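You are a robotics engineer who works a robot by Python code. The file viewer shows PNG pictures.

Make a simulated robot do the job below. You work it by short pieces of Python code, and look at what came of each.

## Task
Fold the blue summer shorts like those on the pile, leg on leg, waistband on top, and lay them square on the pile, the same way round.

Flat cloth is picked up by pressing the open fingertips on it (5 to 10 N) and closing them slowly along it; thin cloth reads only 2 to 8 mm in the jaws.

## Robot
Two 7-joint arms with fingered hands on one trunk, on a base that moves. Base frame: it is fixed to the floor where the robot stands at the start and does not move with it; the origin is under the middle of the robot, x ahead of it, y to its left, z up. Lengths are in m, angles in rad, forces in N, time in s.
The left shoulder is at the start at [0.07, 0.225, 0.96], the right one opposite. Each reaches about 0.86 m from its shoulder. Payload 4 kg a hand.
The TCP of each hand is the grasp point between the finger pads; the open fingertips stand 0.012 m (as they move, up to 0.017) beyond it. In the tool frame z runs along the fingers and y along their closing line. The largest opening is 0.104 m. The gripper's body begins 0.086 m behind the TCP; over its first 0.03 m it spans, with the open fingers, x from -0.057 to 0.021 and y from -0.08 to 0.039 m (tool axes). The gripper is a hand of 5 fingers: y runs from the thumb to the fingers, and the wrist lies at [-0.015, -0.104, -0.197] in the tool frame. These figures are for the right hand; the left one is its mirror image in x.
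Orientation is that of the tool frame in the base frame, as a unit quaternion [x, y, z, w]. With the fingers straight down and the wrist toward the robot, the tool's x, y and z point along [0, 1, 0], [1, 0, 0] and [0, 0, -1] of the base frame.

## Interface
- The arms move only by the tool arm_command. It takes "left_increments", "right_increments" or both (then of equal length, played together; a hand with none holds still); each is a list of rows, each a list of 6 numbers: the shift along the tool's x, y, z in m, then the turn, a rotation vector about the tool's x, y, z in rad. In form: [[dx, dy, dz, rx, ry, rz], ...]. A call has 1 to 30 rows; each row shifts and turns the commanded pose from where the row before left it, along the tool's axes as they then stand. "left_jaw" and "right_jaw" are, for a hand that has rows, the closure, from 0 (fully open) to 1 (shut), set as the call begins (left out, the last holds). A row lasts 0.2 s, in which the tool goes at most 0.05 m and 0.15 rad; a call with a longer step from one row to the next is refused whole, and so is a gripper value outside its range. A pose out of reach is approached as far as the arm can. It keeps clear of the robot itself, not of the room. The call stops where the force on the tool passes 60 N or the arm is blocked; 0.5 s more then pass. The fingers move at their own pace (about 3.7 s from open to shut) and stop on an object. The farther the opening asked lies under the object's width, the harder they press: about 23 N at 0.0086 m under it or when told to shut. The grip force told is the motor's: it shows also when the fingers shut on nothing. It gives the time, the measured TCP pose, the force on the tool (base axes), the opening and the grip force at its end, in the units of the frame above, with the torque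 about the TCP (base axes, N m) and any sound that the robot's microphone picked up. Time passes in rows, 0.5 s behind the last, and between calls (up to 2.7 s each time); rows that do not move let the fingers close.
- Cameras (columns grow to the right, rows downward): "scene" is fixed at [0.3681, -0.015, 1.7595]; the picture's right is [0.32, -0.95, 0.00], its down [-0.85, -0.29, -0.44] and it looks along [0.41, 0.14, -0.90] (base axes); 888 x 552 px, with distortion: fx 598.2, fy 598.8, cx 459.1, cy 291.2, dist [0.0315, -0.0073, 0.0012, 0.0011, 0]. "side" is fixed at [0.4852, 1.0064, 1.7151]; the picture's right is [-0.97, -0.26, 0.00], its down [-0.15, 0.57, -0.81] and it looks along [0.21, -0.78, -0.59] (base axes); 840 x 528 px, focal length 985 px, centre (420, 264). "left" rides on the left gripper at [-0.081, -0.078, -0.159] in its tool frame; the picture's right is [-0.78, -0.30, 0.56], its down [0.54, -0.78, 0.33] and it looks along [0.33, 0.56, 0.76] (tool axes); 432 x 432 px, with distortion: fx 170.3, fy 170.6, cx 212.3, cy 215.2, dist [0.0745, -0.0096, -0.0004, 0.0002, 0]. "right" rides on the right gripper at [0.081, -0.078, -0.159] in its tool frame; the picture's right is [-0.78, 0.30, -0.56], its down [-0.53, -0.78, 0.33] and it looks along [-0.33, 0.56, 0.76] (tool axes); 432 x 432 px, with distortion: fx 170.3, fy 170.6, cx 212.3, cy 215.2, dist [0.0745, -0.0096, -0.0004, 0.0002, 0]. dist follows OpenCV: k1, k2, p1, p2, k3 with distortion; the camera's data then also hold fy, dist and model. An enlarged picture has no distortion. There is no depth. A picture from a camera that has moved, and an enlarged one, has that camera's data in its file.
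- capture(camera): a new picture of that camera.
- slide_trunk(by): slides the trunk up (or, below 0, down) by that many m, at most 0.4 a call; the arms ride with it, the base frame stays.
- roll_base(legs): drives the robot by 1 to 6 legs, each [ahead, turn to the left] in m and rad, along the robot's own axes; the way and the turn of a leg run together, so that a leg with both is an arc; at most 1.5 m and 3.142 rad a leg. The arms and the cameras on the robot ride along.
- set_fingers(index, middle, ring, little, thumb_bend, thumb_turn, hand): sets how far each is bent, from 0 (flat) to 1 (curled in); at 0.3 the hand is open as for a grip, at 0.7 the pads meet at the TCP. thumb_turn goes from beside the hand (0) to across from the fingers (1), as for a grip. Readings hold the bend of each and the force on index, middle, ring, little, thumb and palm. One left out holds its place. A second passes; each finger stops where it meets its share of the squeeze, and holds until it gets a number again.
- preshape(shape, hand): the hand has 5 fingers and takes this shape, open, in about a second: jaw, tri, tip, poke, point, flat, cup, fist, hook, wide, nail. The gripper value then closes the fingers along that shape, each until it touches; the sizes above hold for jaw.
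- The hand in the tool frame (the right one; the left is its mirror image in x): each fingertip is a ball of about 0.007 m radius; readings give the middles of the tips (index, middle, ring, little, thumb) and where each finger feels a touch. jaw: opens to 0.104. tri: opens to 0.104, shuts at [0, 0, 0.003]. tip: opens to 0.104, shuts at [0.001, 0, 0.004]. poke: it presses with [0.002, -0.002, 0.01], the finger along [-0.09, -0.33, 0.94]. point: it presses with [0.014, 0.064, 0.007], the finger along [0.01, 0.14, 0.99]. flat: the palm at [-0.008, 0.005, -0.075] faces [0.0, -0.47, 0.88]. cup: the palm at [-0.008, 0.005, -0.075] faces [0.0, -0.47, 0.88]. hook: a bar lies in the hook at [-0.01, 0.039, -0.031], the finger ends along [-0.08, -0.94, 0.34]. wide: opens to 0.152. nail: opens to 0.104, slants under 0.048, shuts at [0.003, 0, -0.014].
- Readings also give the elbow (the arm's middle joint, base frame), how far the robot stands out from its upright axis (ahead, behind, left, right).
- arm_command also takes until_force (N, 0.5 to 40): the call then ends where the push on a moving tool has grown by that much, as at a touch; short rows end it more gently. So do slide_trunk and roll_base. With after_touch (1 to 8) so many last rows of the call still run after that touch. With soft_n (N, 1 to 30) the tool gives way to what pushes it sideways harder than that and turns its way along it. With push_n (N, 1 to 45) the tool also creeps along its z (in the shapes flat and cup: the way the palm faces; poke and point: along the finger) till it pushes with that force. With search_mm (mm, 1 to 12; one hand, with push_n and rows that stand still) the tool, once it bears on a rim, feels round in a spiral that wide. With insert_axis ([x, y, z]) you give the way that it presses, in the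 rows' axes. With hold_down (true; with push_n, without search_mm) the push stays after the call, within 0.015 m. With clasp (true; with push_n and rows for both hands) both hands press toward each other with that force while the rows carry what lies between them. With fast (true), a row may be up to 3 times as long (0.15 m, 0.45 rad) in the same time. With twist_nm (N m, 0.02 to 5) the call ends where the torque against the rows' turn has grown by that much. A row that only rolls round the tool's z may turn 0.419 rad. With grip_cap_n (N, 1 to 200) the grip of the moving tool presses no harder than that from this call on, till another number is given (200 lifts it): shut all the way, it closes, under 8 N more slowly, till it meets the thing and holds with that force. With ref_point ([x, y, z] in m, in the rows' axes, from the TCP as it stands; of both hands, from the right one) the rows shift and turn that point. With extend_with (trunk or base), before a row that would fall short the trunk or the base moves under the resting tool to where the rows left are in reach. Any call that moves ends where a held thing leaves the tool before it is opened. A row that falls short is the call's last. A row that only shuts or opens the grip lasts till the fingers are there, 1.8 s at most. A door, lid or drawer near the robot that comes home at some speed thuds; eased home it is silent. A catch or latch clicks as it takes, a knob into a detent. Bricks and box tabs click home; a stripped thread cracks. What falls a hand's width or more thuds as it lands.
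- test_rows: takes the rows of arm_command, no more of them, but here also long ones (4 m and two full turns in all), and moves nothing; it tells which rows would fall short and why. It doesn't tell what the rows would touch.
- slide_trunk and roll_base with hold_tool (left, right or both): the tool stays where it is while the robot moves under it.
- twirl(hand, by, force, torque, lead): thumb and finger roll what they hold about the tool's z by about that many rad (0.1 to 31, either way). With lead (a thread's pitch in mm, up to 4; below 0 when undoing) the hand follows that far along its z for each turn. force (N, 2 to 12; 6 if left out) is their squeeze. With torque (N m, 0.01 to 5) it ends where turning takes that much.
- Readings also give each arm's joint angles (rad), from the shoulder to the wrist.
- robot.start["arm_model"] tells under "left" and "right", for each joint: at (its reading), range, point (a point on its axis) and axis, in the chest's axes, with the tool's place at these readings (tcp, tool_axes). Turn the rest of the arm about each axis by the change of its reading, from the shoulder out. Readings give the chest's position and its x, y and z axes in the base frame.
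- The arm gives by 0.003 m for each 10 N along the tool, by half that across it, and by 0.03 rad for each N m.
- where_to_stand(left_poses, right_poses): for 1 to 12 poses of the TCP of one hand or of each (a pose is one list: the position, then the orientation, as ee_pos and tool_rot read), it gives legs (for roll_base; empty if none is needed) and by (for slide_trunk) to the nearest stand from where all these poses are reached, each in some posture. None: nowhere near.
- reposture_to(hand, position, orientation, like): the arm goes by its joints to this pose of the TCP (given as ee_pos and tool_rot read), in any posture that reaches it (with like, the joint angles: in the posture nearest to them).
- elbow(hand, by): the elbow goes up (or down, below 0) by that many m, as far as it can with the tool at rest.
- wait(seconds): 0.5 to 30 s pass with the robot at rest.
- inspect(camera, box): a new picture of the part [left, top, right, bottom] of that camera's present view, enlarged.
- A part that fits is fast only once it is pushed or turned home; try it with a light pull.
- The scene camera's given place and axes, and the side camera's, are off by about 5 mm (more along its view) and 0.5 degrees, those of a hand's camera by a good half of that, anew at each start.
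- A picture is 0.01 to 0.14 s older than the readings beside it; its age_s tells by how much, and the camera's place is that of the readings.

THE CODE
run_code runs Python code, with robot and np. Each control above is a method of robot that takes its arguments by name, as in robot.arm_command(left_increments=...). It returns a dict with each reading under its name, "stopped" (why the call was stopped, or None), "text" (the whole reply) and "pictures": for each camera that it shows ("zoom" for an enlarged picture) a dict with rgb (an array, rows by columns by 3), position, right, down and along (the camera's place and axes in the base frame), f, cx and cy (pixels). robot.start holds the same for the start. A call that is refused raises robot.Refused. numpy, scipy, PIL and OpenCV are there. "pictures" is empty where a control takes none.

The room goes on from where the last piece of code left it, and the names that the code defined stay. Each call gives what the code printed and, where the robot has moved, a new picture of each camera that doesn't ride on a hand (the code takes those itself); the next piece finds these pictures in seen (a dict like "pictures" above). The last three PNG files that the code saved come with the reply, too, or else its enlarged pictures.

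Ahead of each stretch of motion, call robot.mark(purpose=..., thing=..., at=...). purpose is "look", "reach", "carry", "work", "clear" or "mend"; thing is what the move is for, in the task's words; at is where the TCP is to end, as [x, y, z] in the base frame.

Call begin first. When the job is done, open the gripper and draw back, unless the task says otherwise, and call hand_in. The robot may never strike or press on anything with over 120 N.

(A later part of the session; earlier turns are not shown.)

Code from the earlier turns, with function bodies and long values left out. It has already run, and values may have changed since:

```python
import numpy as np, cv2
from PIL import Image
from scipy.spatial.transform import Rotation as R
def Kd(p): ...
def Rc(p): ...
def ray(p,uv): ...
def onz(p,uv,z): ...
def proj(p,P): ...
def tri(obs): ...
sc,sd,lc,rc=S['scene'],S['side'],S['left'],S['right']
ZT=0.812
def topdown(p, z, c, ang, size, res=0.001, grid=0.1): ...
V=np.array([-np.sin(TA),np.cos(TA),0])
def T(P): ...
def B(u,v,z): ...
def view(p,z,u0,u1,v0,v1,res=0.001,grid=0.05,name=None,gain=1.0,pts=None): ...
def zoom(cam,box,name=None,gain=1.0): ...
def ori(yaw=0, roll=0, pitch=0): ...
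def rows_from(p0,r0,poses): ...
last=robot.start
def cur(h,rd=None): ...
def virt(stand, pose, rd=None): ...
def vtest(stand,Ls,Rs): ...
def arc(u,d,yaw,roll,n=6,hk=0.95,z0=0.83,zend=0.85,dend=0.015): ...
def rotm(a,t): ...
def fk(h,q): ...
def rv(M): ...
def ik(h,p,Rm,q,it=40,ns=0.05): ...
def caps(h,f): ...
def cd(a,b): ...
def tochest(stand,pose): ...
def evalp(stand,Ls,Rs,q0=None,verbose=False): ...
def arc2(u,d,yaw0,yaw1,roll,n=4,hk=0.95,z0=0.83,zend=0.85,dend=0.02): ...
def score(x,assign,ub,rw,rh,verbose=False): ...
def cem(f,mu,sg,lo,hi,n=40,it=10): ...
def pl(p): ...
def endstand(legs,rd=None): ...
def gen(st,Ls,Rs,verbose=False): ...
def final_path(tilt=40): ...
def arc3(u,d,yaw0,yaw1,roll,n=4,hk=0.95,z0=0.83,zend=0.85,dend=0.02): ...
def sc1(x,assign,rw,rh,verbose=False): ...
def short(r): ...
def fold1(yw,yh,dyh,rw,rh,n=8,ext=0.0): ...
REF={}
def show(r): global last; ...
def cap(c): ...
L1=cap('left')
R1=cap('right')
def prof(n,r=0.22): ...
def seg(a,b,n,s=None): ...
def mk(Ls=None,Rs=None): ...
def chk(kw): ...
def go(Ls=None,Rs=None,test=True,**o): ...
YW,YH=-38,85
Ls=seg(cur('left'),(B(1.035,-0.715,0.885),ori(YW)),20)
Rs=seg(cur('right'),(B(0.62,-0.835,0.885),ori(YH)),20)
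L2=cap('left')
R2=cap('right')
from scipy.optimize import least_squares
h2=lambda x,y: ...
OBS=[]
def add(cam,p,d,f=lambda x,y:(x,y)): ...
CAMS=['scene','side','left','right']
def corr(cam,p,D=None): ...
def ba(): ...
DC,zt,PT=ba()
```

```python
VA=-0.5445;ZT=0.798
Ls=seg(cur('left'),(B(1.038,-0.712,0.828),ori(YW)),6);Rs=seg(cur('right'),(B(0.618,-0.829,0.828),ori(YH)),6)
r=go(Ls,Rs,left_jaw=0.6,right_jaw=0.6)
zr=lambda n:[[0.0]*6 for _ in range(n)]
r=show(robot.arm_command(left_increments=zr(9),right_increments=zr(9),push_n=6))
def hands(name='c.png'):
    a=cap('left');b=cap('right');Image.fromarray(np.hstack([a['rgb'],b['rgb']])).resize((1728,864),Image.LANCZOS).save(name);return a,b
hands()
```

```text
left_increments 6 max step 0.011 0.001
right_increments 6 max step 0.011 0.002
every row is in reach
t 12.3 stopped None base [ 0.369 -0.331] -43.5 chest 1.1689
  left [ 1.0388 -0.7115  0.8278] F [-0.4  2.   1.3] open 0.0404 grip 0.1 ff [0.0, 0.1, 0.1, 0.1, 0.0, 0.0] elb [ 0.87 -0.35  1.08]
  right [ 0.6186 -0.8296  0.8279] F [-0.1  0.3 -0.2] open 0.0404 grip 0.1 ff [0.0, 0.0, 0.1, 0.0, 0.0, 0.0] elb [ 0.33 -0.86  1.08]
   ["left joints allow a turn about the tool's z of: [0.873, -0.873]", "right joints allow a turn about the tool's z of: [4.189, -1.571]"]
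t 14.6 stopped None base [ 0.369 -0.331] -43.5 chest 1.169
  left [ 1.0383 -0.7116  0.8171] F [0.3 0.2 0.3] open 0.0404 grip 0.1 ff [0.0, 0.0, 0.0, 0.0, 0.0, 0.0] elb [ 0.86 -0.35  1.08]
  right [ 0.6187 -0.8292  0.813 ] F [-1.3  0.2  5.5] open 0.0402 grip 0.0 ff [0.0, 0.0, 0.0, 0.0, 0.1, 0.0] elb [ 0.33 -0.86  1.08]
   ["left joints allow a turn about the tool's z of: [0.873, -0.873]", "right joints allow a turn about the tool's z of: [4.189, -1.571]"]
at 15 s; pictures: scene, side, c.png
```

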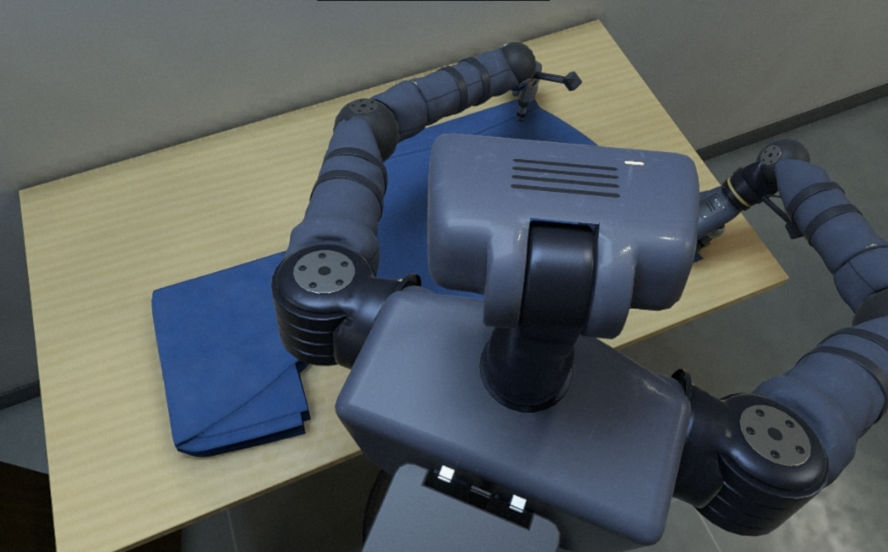

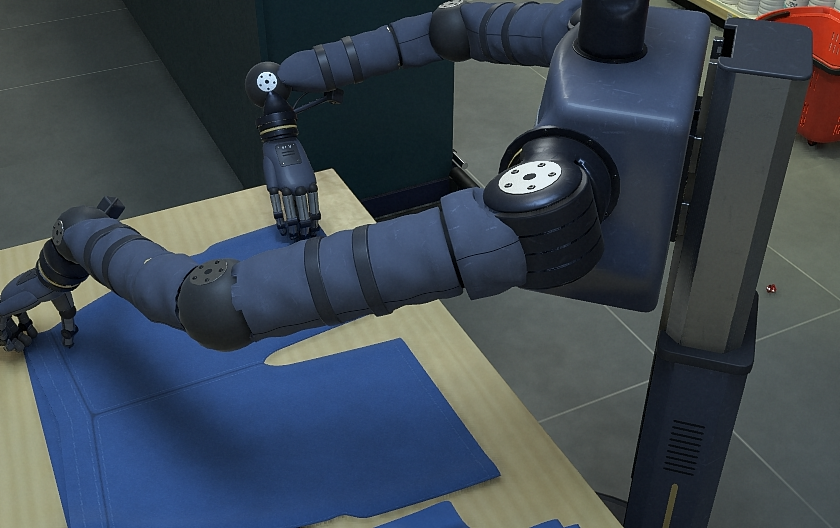

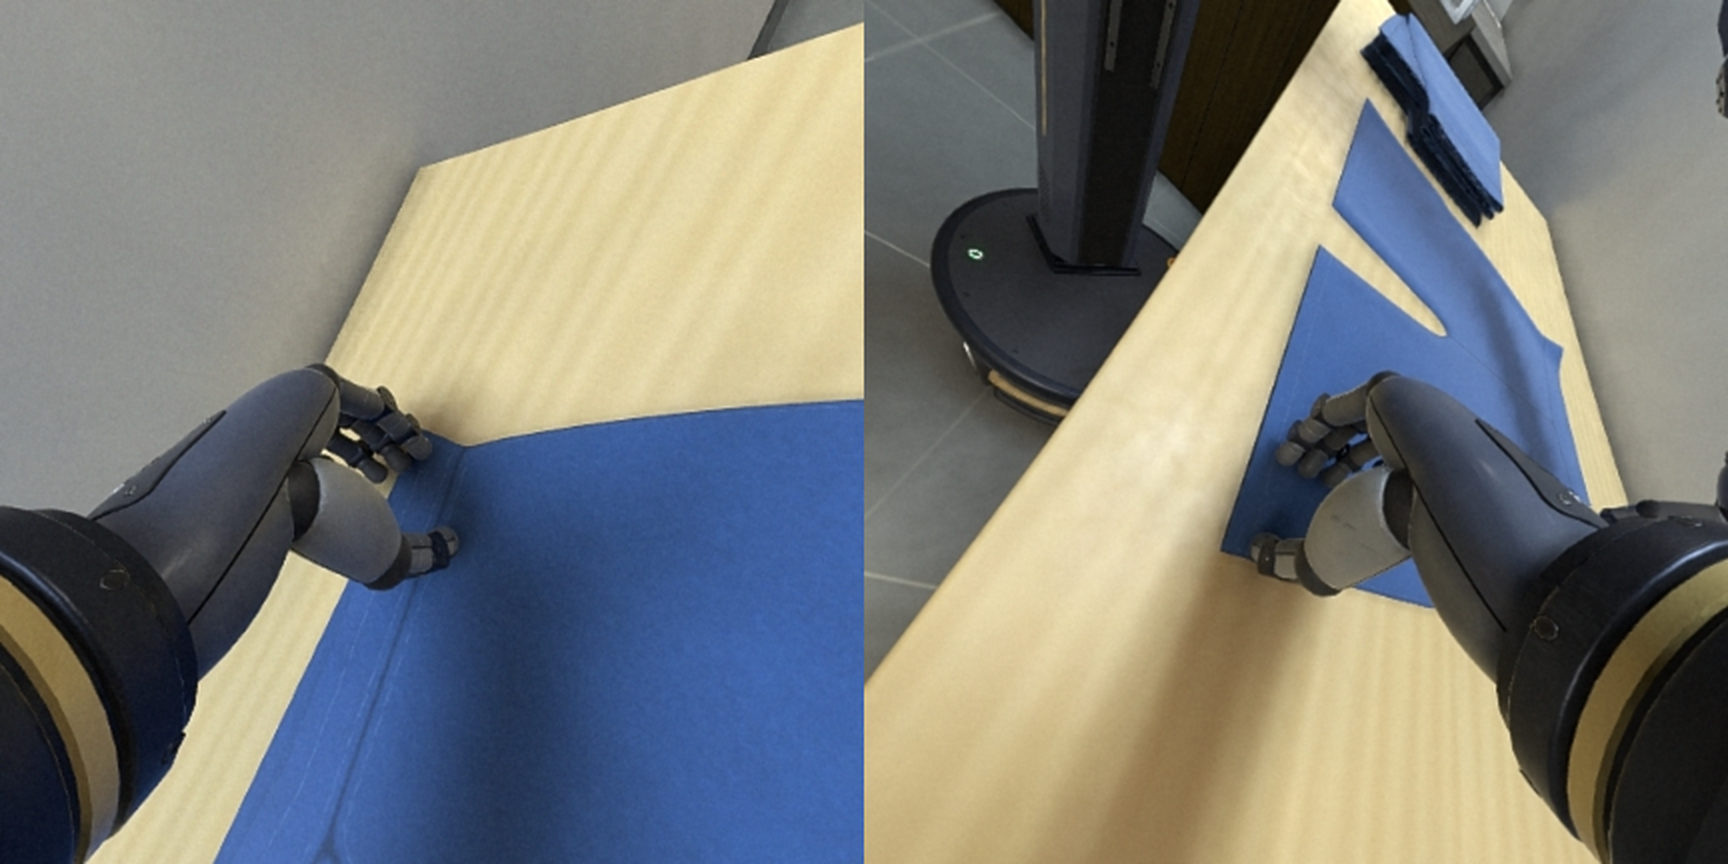

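```python
r=show(robot.arm_command(left_increments=zr(6),right_increments=zr(6),push_n=7))
print(r['left_fingertips'],r['right_fingertips'])
if r['left_wrist_force'][2]>4.5 and r['right_wrist_force'][2]>4.5:
    Lr=[[0,-0.0026,0,0,0,0]]*7+zr(4);Rr=[[0,0.0026,0,0,0,0]]*7+zr(4)
    r=show(robot.arm_command(left_increments=Lr,right_increments=Rr,push_n=7,left_jaw=1.0,right_jaw=1.0))
    print(r['left_fingertips'],r['right_fingertips'])
zl=zoom('left',[150,170,290,310]);zr_=zoom('right',[140,170,280,310])
Image.fromarray(np.clip(np.hstack([zl['rgb'],zr_['rgb']])*1.5,0,255).astype(np.uint8)).resize((1728,864),Image.LANCZOS).save('c.png')
```

```text
t 16.4 stopped None base [ 0.369 -0.331] -43.5 chest 1.169
  left [ 1.0382 -0.7117  0.813 ] F [0.9 0.9 8.1] open 0.0408 grip 0.0 ff [0.1, 0.0, 0.1, 0.0, 0.1, 0.0] elb [ 0.86 -0.35  1.07]
  right [ 0.6185 -0.8286  0.8128] F [-0.6  0.   4.9] open 0.0416 grip 0.1 ff [0.0, 0.1, 0.0, 0.0, 0.1, 0.0] elb [ 0.33 -0.86  1.08]
   ["left joints allow a turn about the tool's z of: [0.873, -0.873]", "right joints allow a turn about the tool's z of: [4.189, -1.571]"]
[[-0.0069, 0.0263, 0.0042], [0.011, 0.0291, 0.0045], [0.0267, 0.0278, 0.0], [0.0434, 0.0312, -0.0119], [0.0, -0.0294, 0.0034]] [[0.0054, 0.0287, 0.0039], [-0.0115, 0.0266, 0.0044], [-0.0273, 0.0278, -0.0001], [-0.042, 0.0313, -0.013], [-0.0002, -0.0292, 0.0032]]
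t 19.1 stopped None base [ 0.369 -0.331] -43.5 chest 1.169
  left [ 1.024  -0.7002  0.8132] F [ 1.7 -0.4  7.3] open 0.0 grip 22.7 ff [0.0, 0.0, 0.0, 0.0, 0.0, 0.0] elb [ 0.87 -0.33  1.07]
  right [ 0.621  -0.8104  0.8138] F [2.8 1.  7.1] open 0.0 grip 23.7 ff [0.0, 0.0, 0.1, 0.1, 0.1, 0.1] elb [ 0.33 -0.86  1.07]
   ["left joints allow a turn about the tool's z of: [1.047, -1.047]", "right joints allow a turn about the tool's z of: [4.189, -1.571]"]
[[-0.0077, 0.0054, 0.0048], [0.0097, 0.0035, 0.0037], [0.0282, 0.0001, 0.0004], [0.0425, 0.0014, -0.012], [-0.0004, -0.0069, 0.0043]] [[0.007, 0.0054, 0.0052], [-0.0102, 0.0059, 0.0054], [-0.0278, 0.0002, 0.0004], [-0.0418, 0.0024, -0.0125], [0.0003, -0.0087, 0.0031]]
at 19 s; pictures: scene, side, c.png
```

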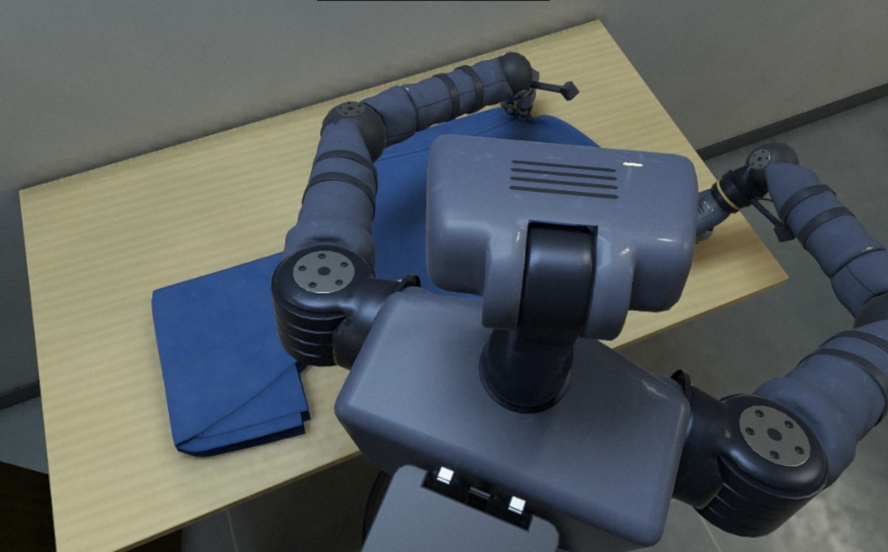

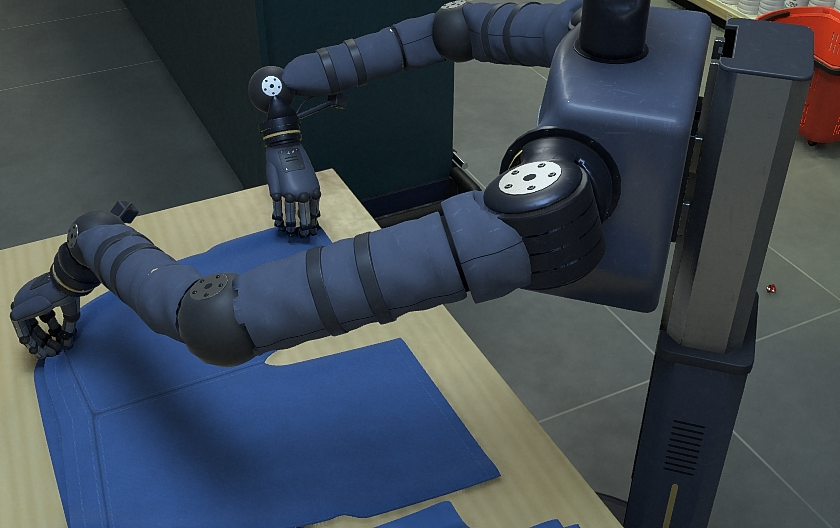

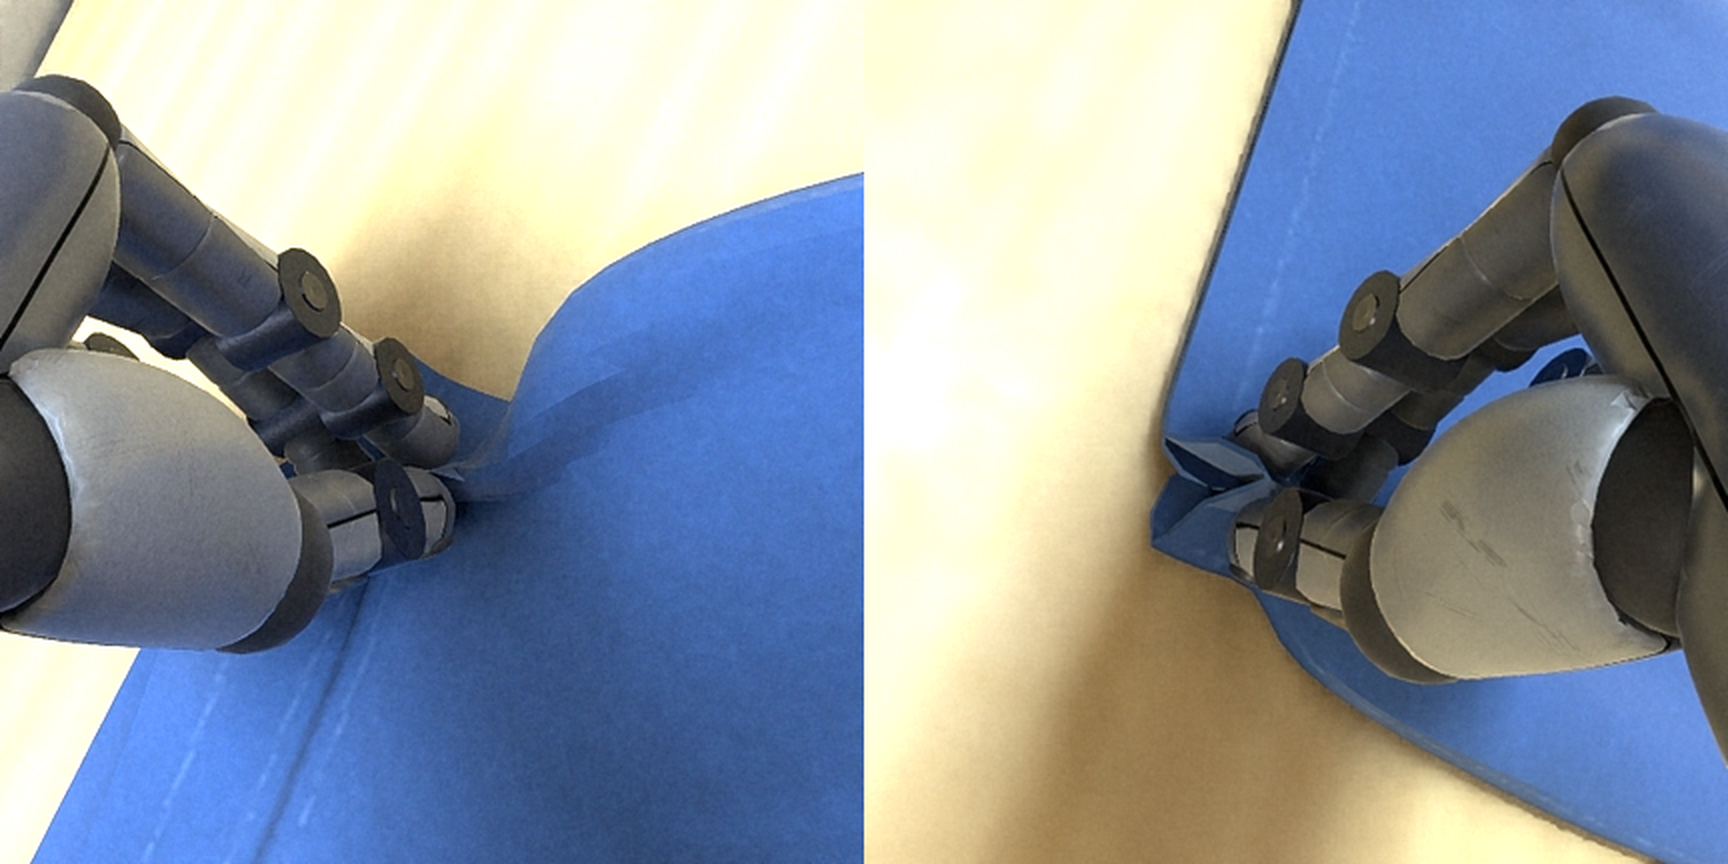

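```python
RW_,RH_=35,25
pL0=T(cur('left')[0]);pR0=T(cur('right')[0])
def f1(a):
    s=a/180;c=np.cos(np.radians(a));sn=np.sin(np.radians(a))
    dL=(VA-pL0[1])+(0.150-(VA-pL0[1]))*s;dR=(VA-pR0[1])+(0.262-(VA-pR0[1]))*s
    L=(B(pL0[0],VA-dL*c,0.8135+0.018*s+0.84*dL*sn),ori(YW+5*s,-RW_*s))
    Rr=(B(pR0[0],VA-dR*c,0.8135+0.014*s+0.92*dR*sn),ori(YH,-RH_*s))
    return L,Rr
robot.mark(purpose='work',thing='blue summer shorts: fold right leg onto left leg',at=f1(180)[1][0].tolist())
A=[f1(a) for a in 30*prof(6)]
r=go([a[0] for a in A],[a[1] for a in A])
hands()
```

```text
left_increments 6 max step 0.015 0.021
right_increments 6 max step 0.027 0.015
every row is in reach
t 20.9 stopped None base [ 0.369 -0.331] -43.5 chest 1.1697
  left [ 1.0246 -0.6796  0.8764] F [-0.1  0.6 -2. ] open 0.0 grip 23.5 ff [0.0, 0.0, 0.0, 0.0, 0.0, 0.1] elb [ 0.89 -0.28  1.09]
  right [ 0.6206 -0.7754  0.934 ] F [ 1.   0.3 -2.4] open 0.0 grip 22.7 ff [0.0, 0.1, 0.0, 0.0, 0.0, 0.0] elb [ 0.32 -0.87  1.13]
   ["left joints allow a turn about the tool's z of: [1.396, -1.396]", "right joints allow a turn about the tool's z of: [3.84, -1.92]"]
at 21 s; pictures: scene, side, c.png
```

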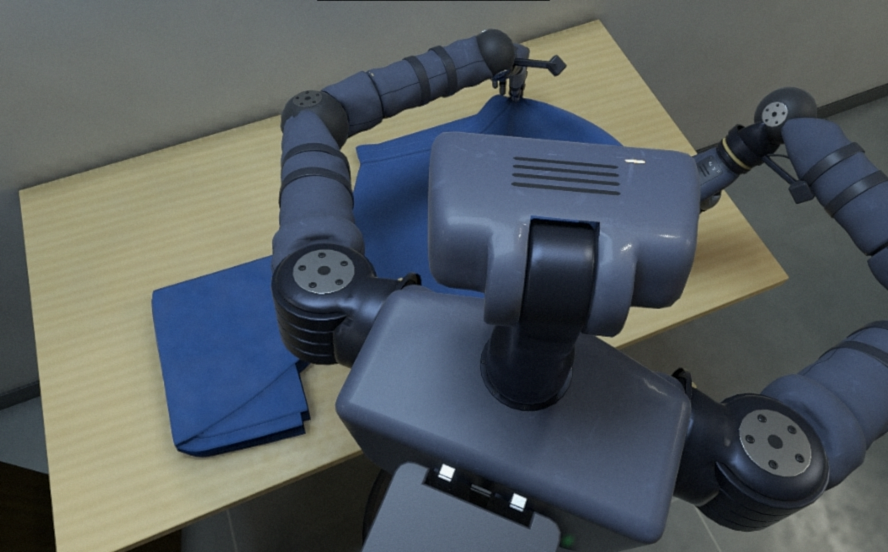

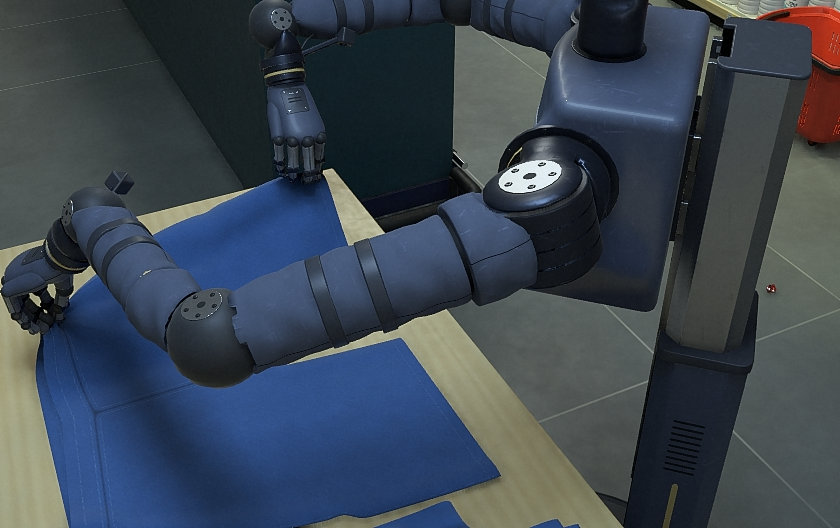

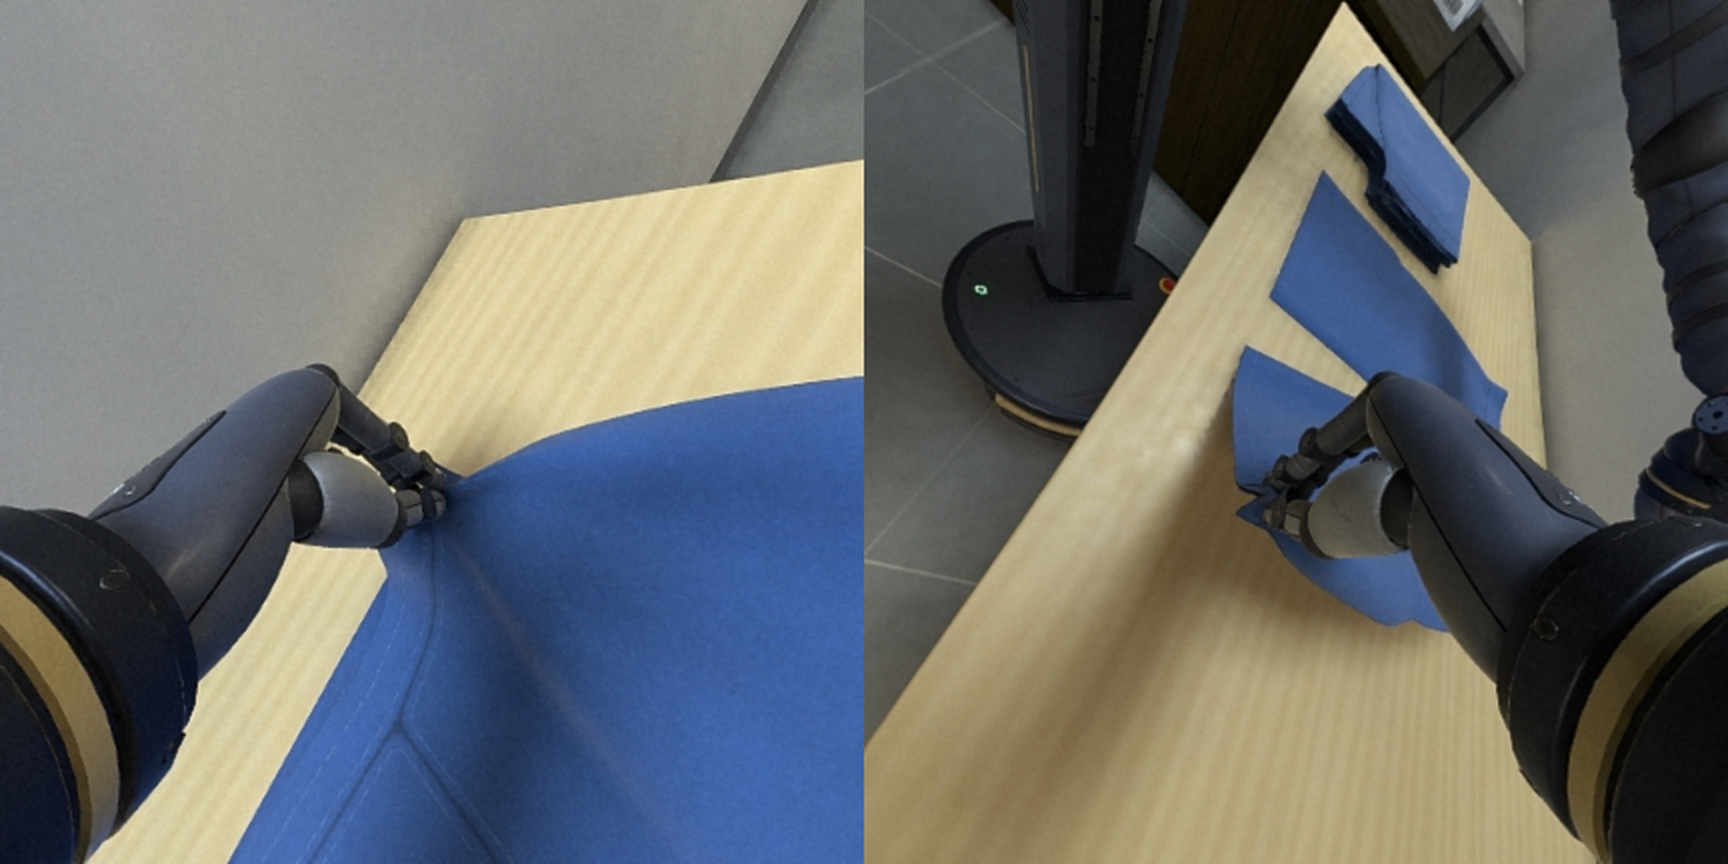

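```python
A=[f1(a) for a in 30+60*prof(10)]
r=go([a[0] for a in A],[a[1] for a in A])
hands('b.png')
A=[f1(a) for a in np.linspace(90,180,7)]
for hd in (-15,-8,0):
    Ls=[a[0] for a in A]+[(A[-1][0][0]+0.04*V,A[-1][0][1])];Rs=[a[1] for a in A]+[(A[-1][1][0]+0.05*V,A[-1][1][1])]
    print(hd,short(vtest((0.369,-0.331,hd,1.169),Ls,Rs)))
```

```text
left_increments 10 max step 0.02 0.025
right_increments 10 max step 0.034 0.018
every row is in reach
t 23.9 stopped None base [ 0.369 -0.331] -43.5 chest 1.1687
  left [ 1.0233 -0.5442  0.9508] F [ 0.2 -0.2  1. ] open 0.0 grip 23.0 ff [0.0, 0.0, 0.0, 0.0, 0.0, 0.1] elb [ 0.88 -0.11  1.12]
  right [ 0.6212 -0.5445  1.0634] F [ 2.   0.8 -2.1] open 0.0 grip 23.0 ff [0.0, 0.1, 0.0, 0.0, 0.0, 0.0] elb [ 0.42 -0.83  1.22]
   ["left joints allow a turn about the tool's z of: [0.524, -2.443]", "right joints allow a turn about the tool's z of: [3.316, -2.618]"]
-15 every row is in reach
-8 every row is in reach
0 right hand would fall short: row 1, 2, 3, 4, 5 (row 1: joint 4 at its end (1 is at the shoulder); short by 0.045 m and 0.14 rad; another posture of the arm reaches the la
at 24 s; pictures: scene, side, b.png
```

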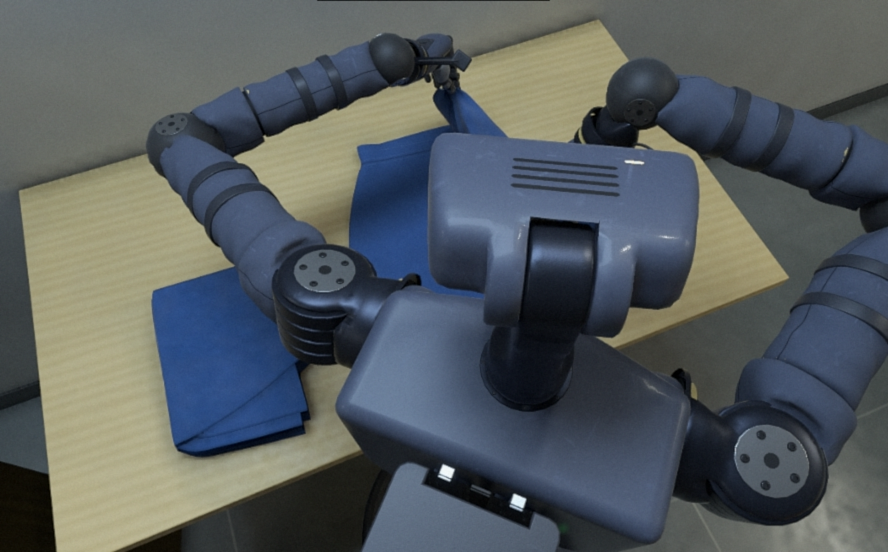

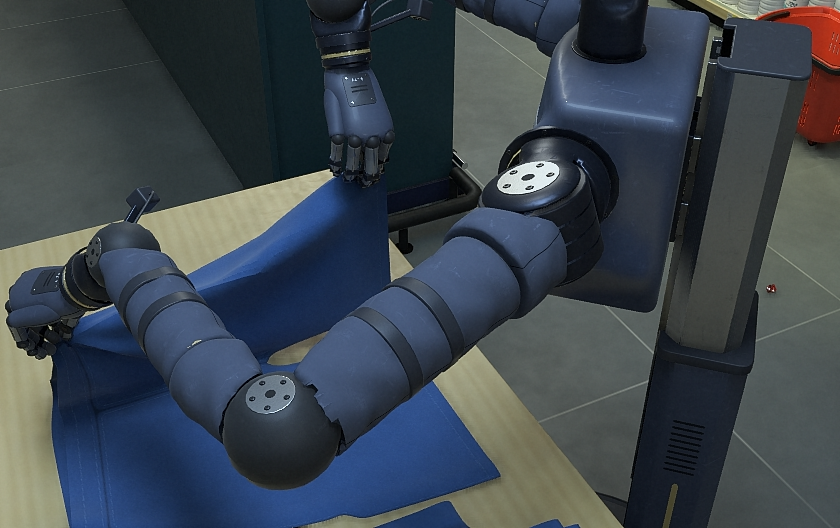

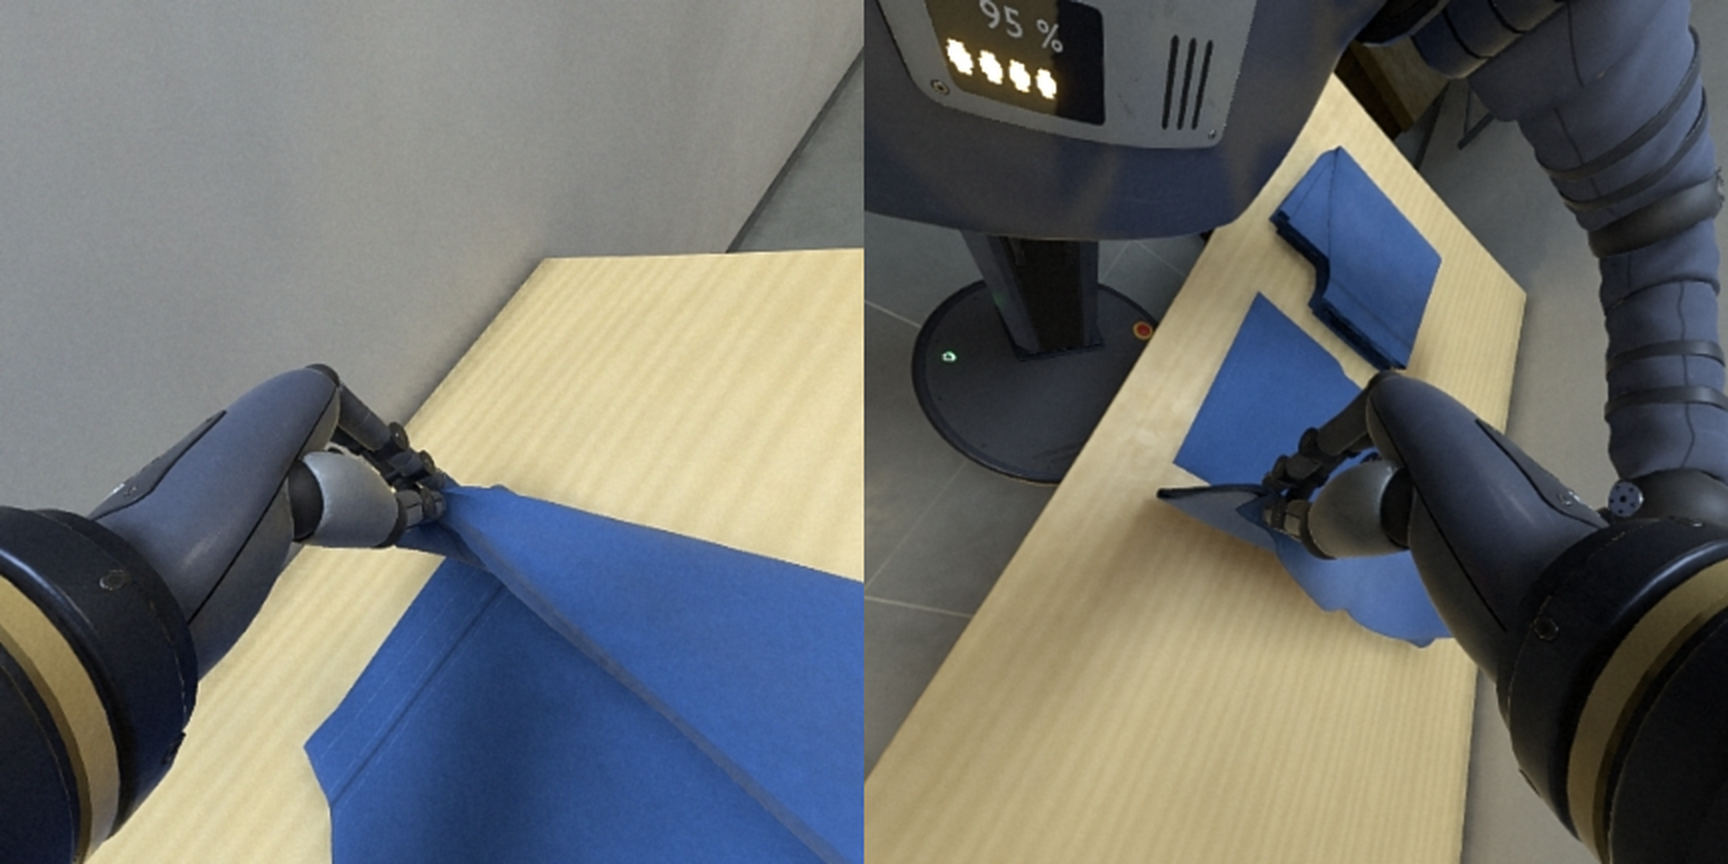

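```python
show(robot.roll_base(legs=[[0.0,0.54]],hold_tool='both'))
aa=90+68*prof(11)
A=[f1(a) for a in aa]
r=go([a[0] for a in A],[a[1] for a in A])
hl,hr=hands('b.png')
```

```text
t 29.6 stopped None base [ 0.37  -0.336] -12.6 chest 1.1691
  left [ 1.0231 -0.5434  0.9511] F [-2.6  0.5  0.5] open 0.0 grip 22.9 ff [0.0, 0.1, 0.0, 0.0, 0.0, 0.0] elb [ 0.81 -0.14  1.1 ]
  right [ 0.6221 -0.5441  1.0634] F [ 0.3  0.5 -1. ] open 0.0 grip 23.1 ff [0.1, 0.1, 0.0, 0.0, 0.0, 0.1] elb [ 0.5  -0.88  1.21]
left_increments 11 max step 0.02 0.026
right_increments 11 max step 0.034 0.018
every row is in reach
t 32.4 stopped None base [ 0.37  -0.336] -12.6 chest 1.1684
  left [ 1.024  -0.4043  0.8765] F [-1.7 -1.5  1.3] open 0.0 grip 22.3 ff [0.1, 0.0, 0.1, 0.0, 0.0, 0.0] elb [0.76 0.01 1.05]
  right [ 0.6214 -0.301   0.9167] F [ 1.1 -0.7 -0.5] open 0.0 grip 22.5 ff [0.1, 0.1, 0.0, 0.0, 0.1, 0.0] elb [ 0.71 -0.62  1.2 ]
   ["left joints allow a turn about the tool's z of: [0.0, -2.618]", "right joints allow a turn about the tool's z of: [0.524, -1.745]"]
at 32 s; pictures: scene, side, b.png
```

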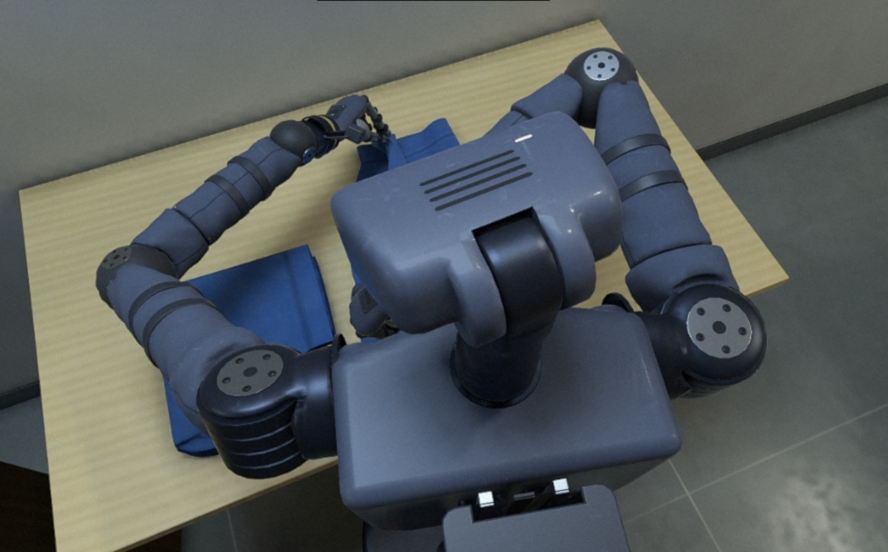

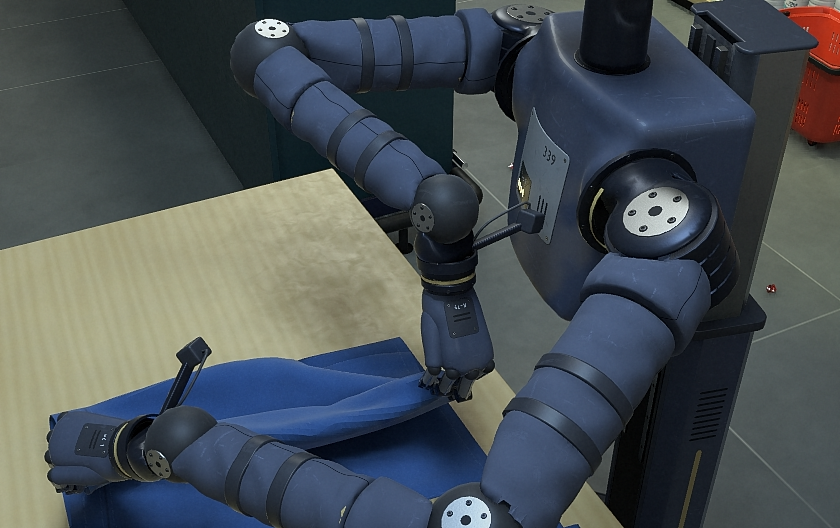

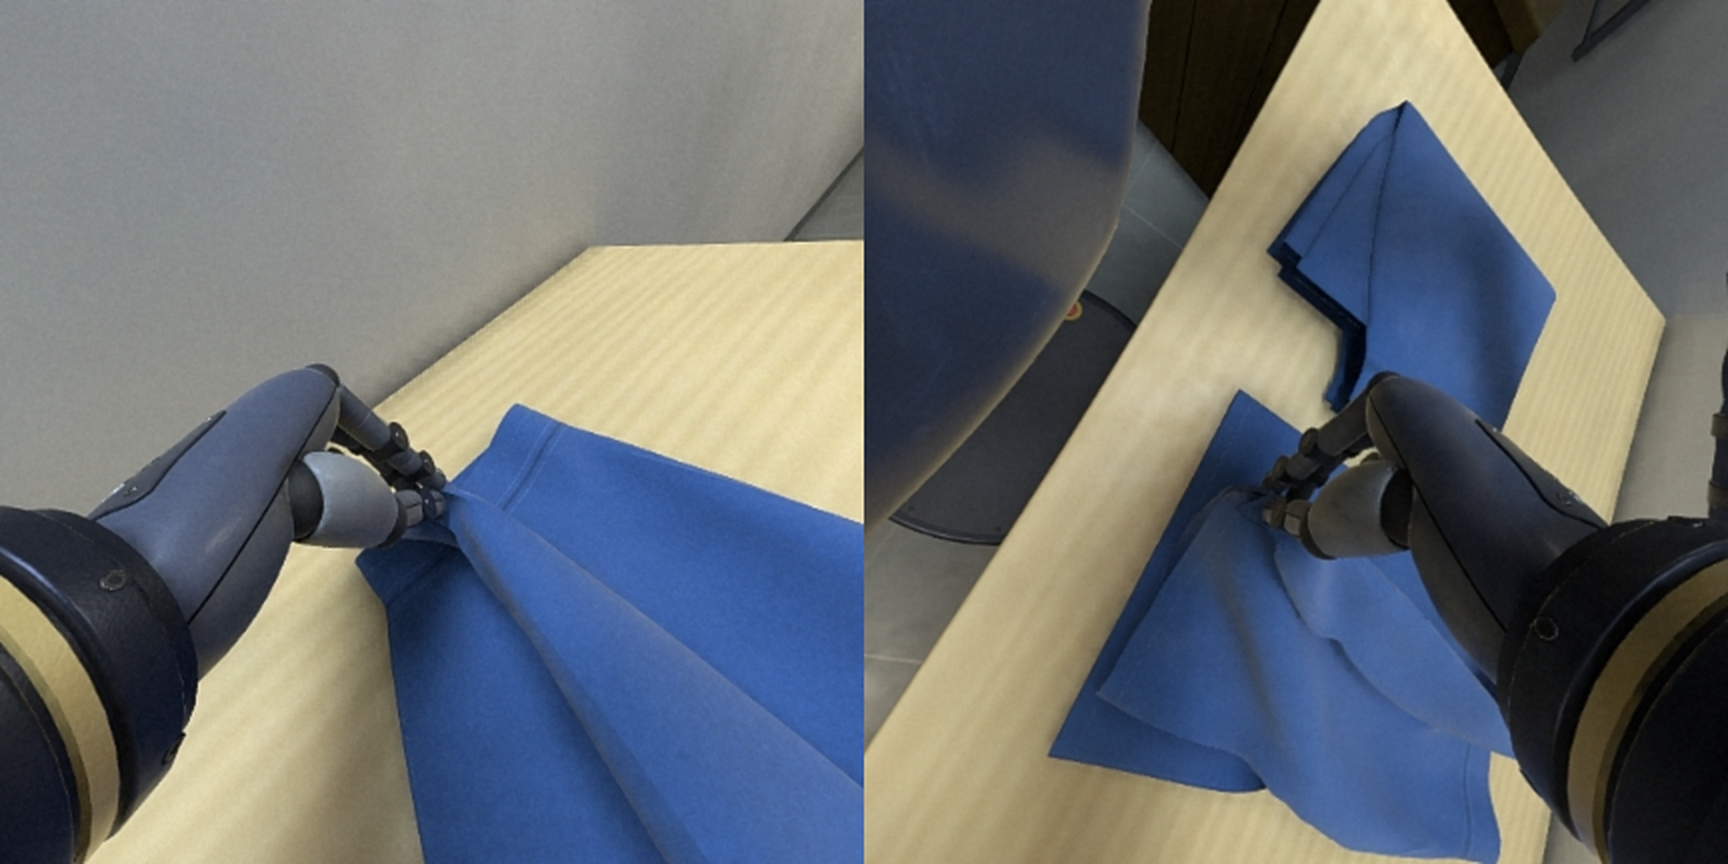

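```python
show(last)
def capc(c): return corr(c,cap(c))
def zoomc(c,box,name=None,gain=1.0): return corr(c,zoom(c,box,name,gain))
hl=capc('left');hr=capc('right')
view(hr,ZT+0.008,0.5,1.12,-0.65,0.12,0.0008,name='a.png',gain=1.3)
view(hl,ZT+0.008,0.7,1.15,-0.7,-0.2,0.0006,name='b.png',gain=1.3)
zs=zoomc('side',[30,300,500,528],'c.png',1.4)
```

```text
t 32.4 stopped None base [ 0.37  -0.336] -12.6 chest 1.1684
  left [ 1.024  -0.4043  0.8765] F [-1.7 -1.5  1.3] open 0.0 grip 22.3 ff [0.1, 0.0, 0.1, 0.0, 0.0, 0.0] elb [0.76 0.01 1.05]
  right [ 0.6214 -0.301   0.9167] F [ 1.1 -0.7 -0.5] open 0.0 grip 22.5 ff [0.1, 0.1, 0.0, 0.0, 0.1, 0.0] elb [ 0.71 -0.62  1.2 ]
   ["left joints allow a turn about the tool's z of: [0.0, -2.618]", "right joints allow a turn about the tool's z of: [0.524, -1.745]"]
at 33 s; pictures: a.png, b.png, c.png
```

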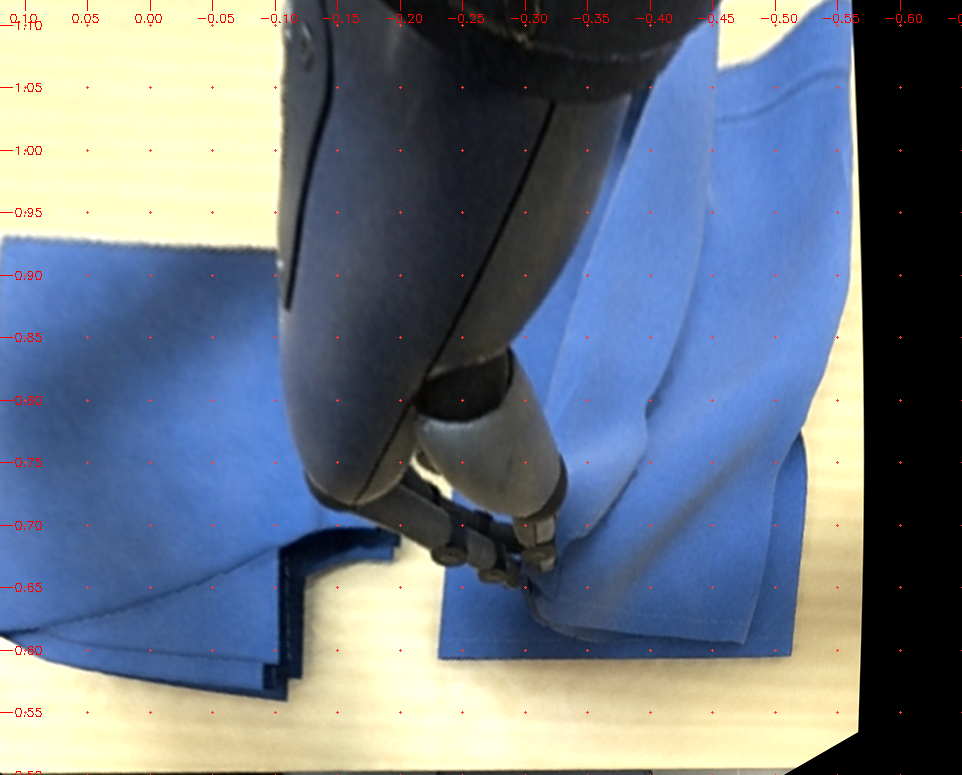

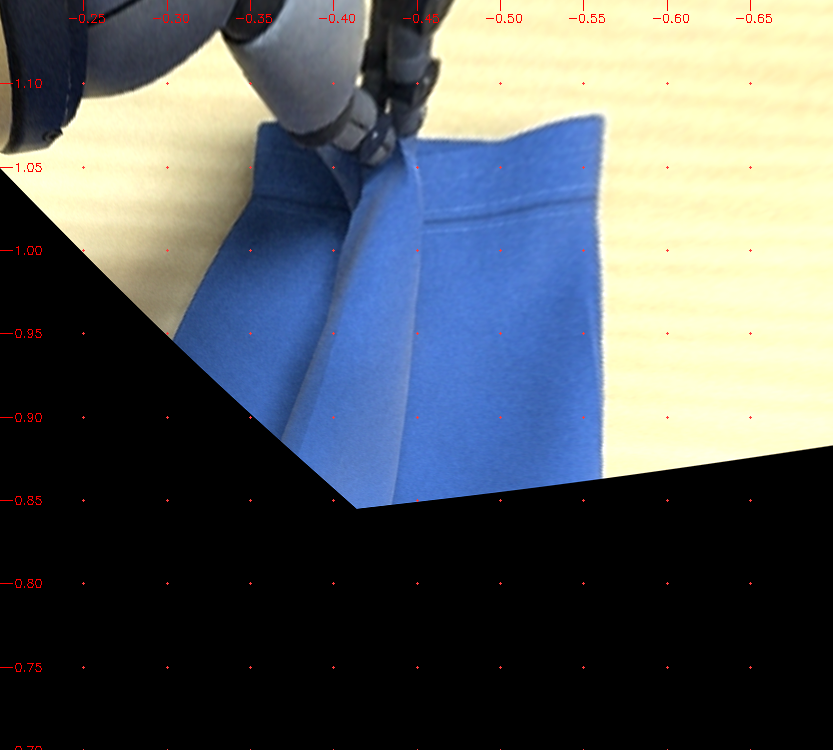

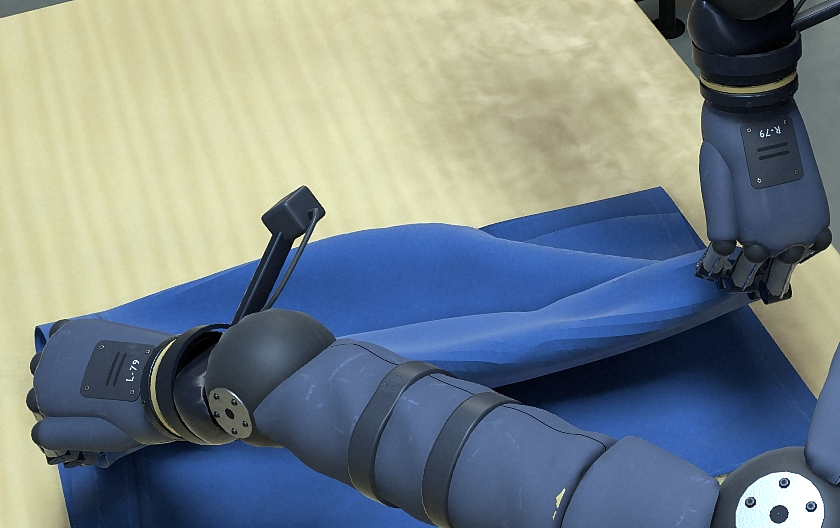

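```python
za=zoomc('left',[220,170,432,340],None)
Image.fromarray(np.clip(za['rgb']*1.4,0,255).astype(np.uint8)).resize((1000,1000),Image.LANCZOS).save('a.png')
zb=zoomc('right',[70,230,330,432],None)
Image.fromarray(np.clip(zb['rgb']*1.6,0,255).astype(np.uint8)).resize((1000,1000),Image.LANCZOS).save('b.png')
zc=zoomc('side',[270,315,470,430],'c.png',1.6)
```

```text
at 33 s; pictures: a.png, b.png, c.png
```

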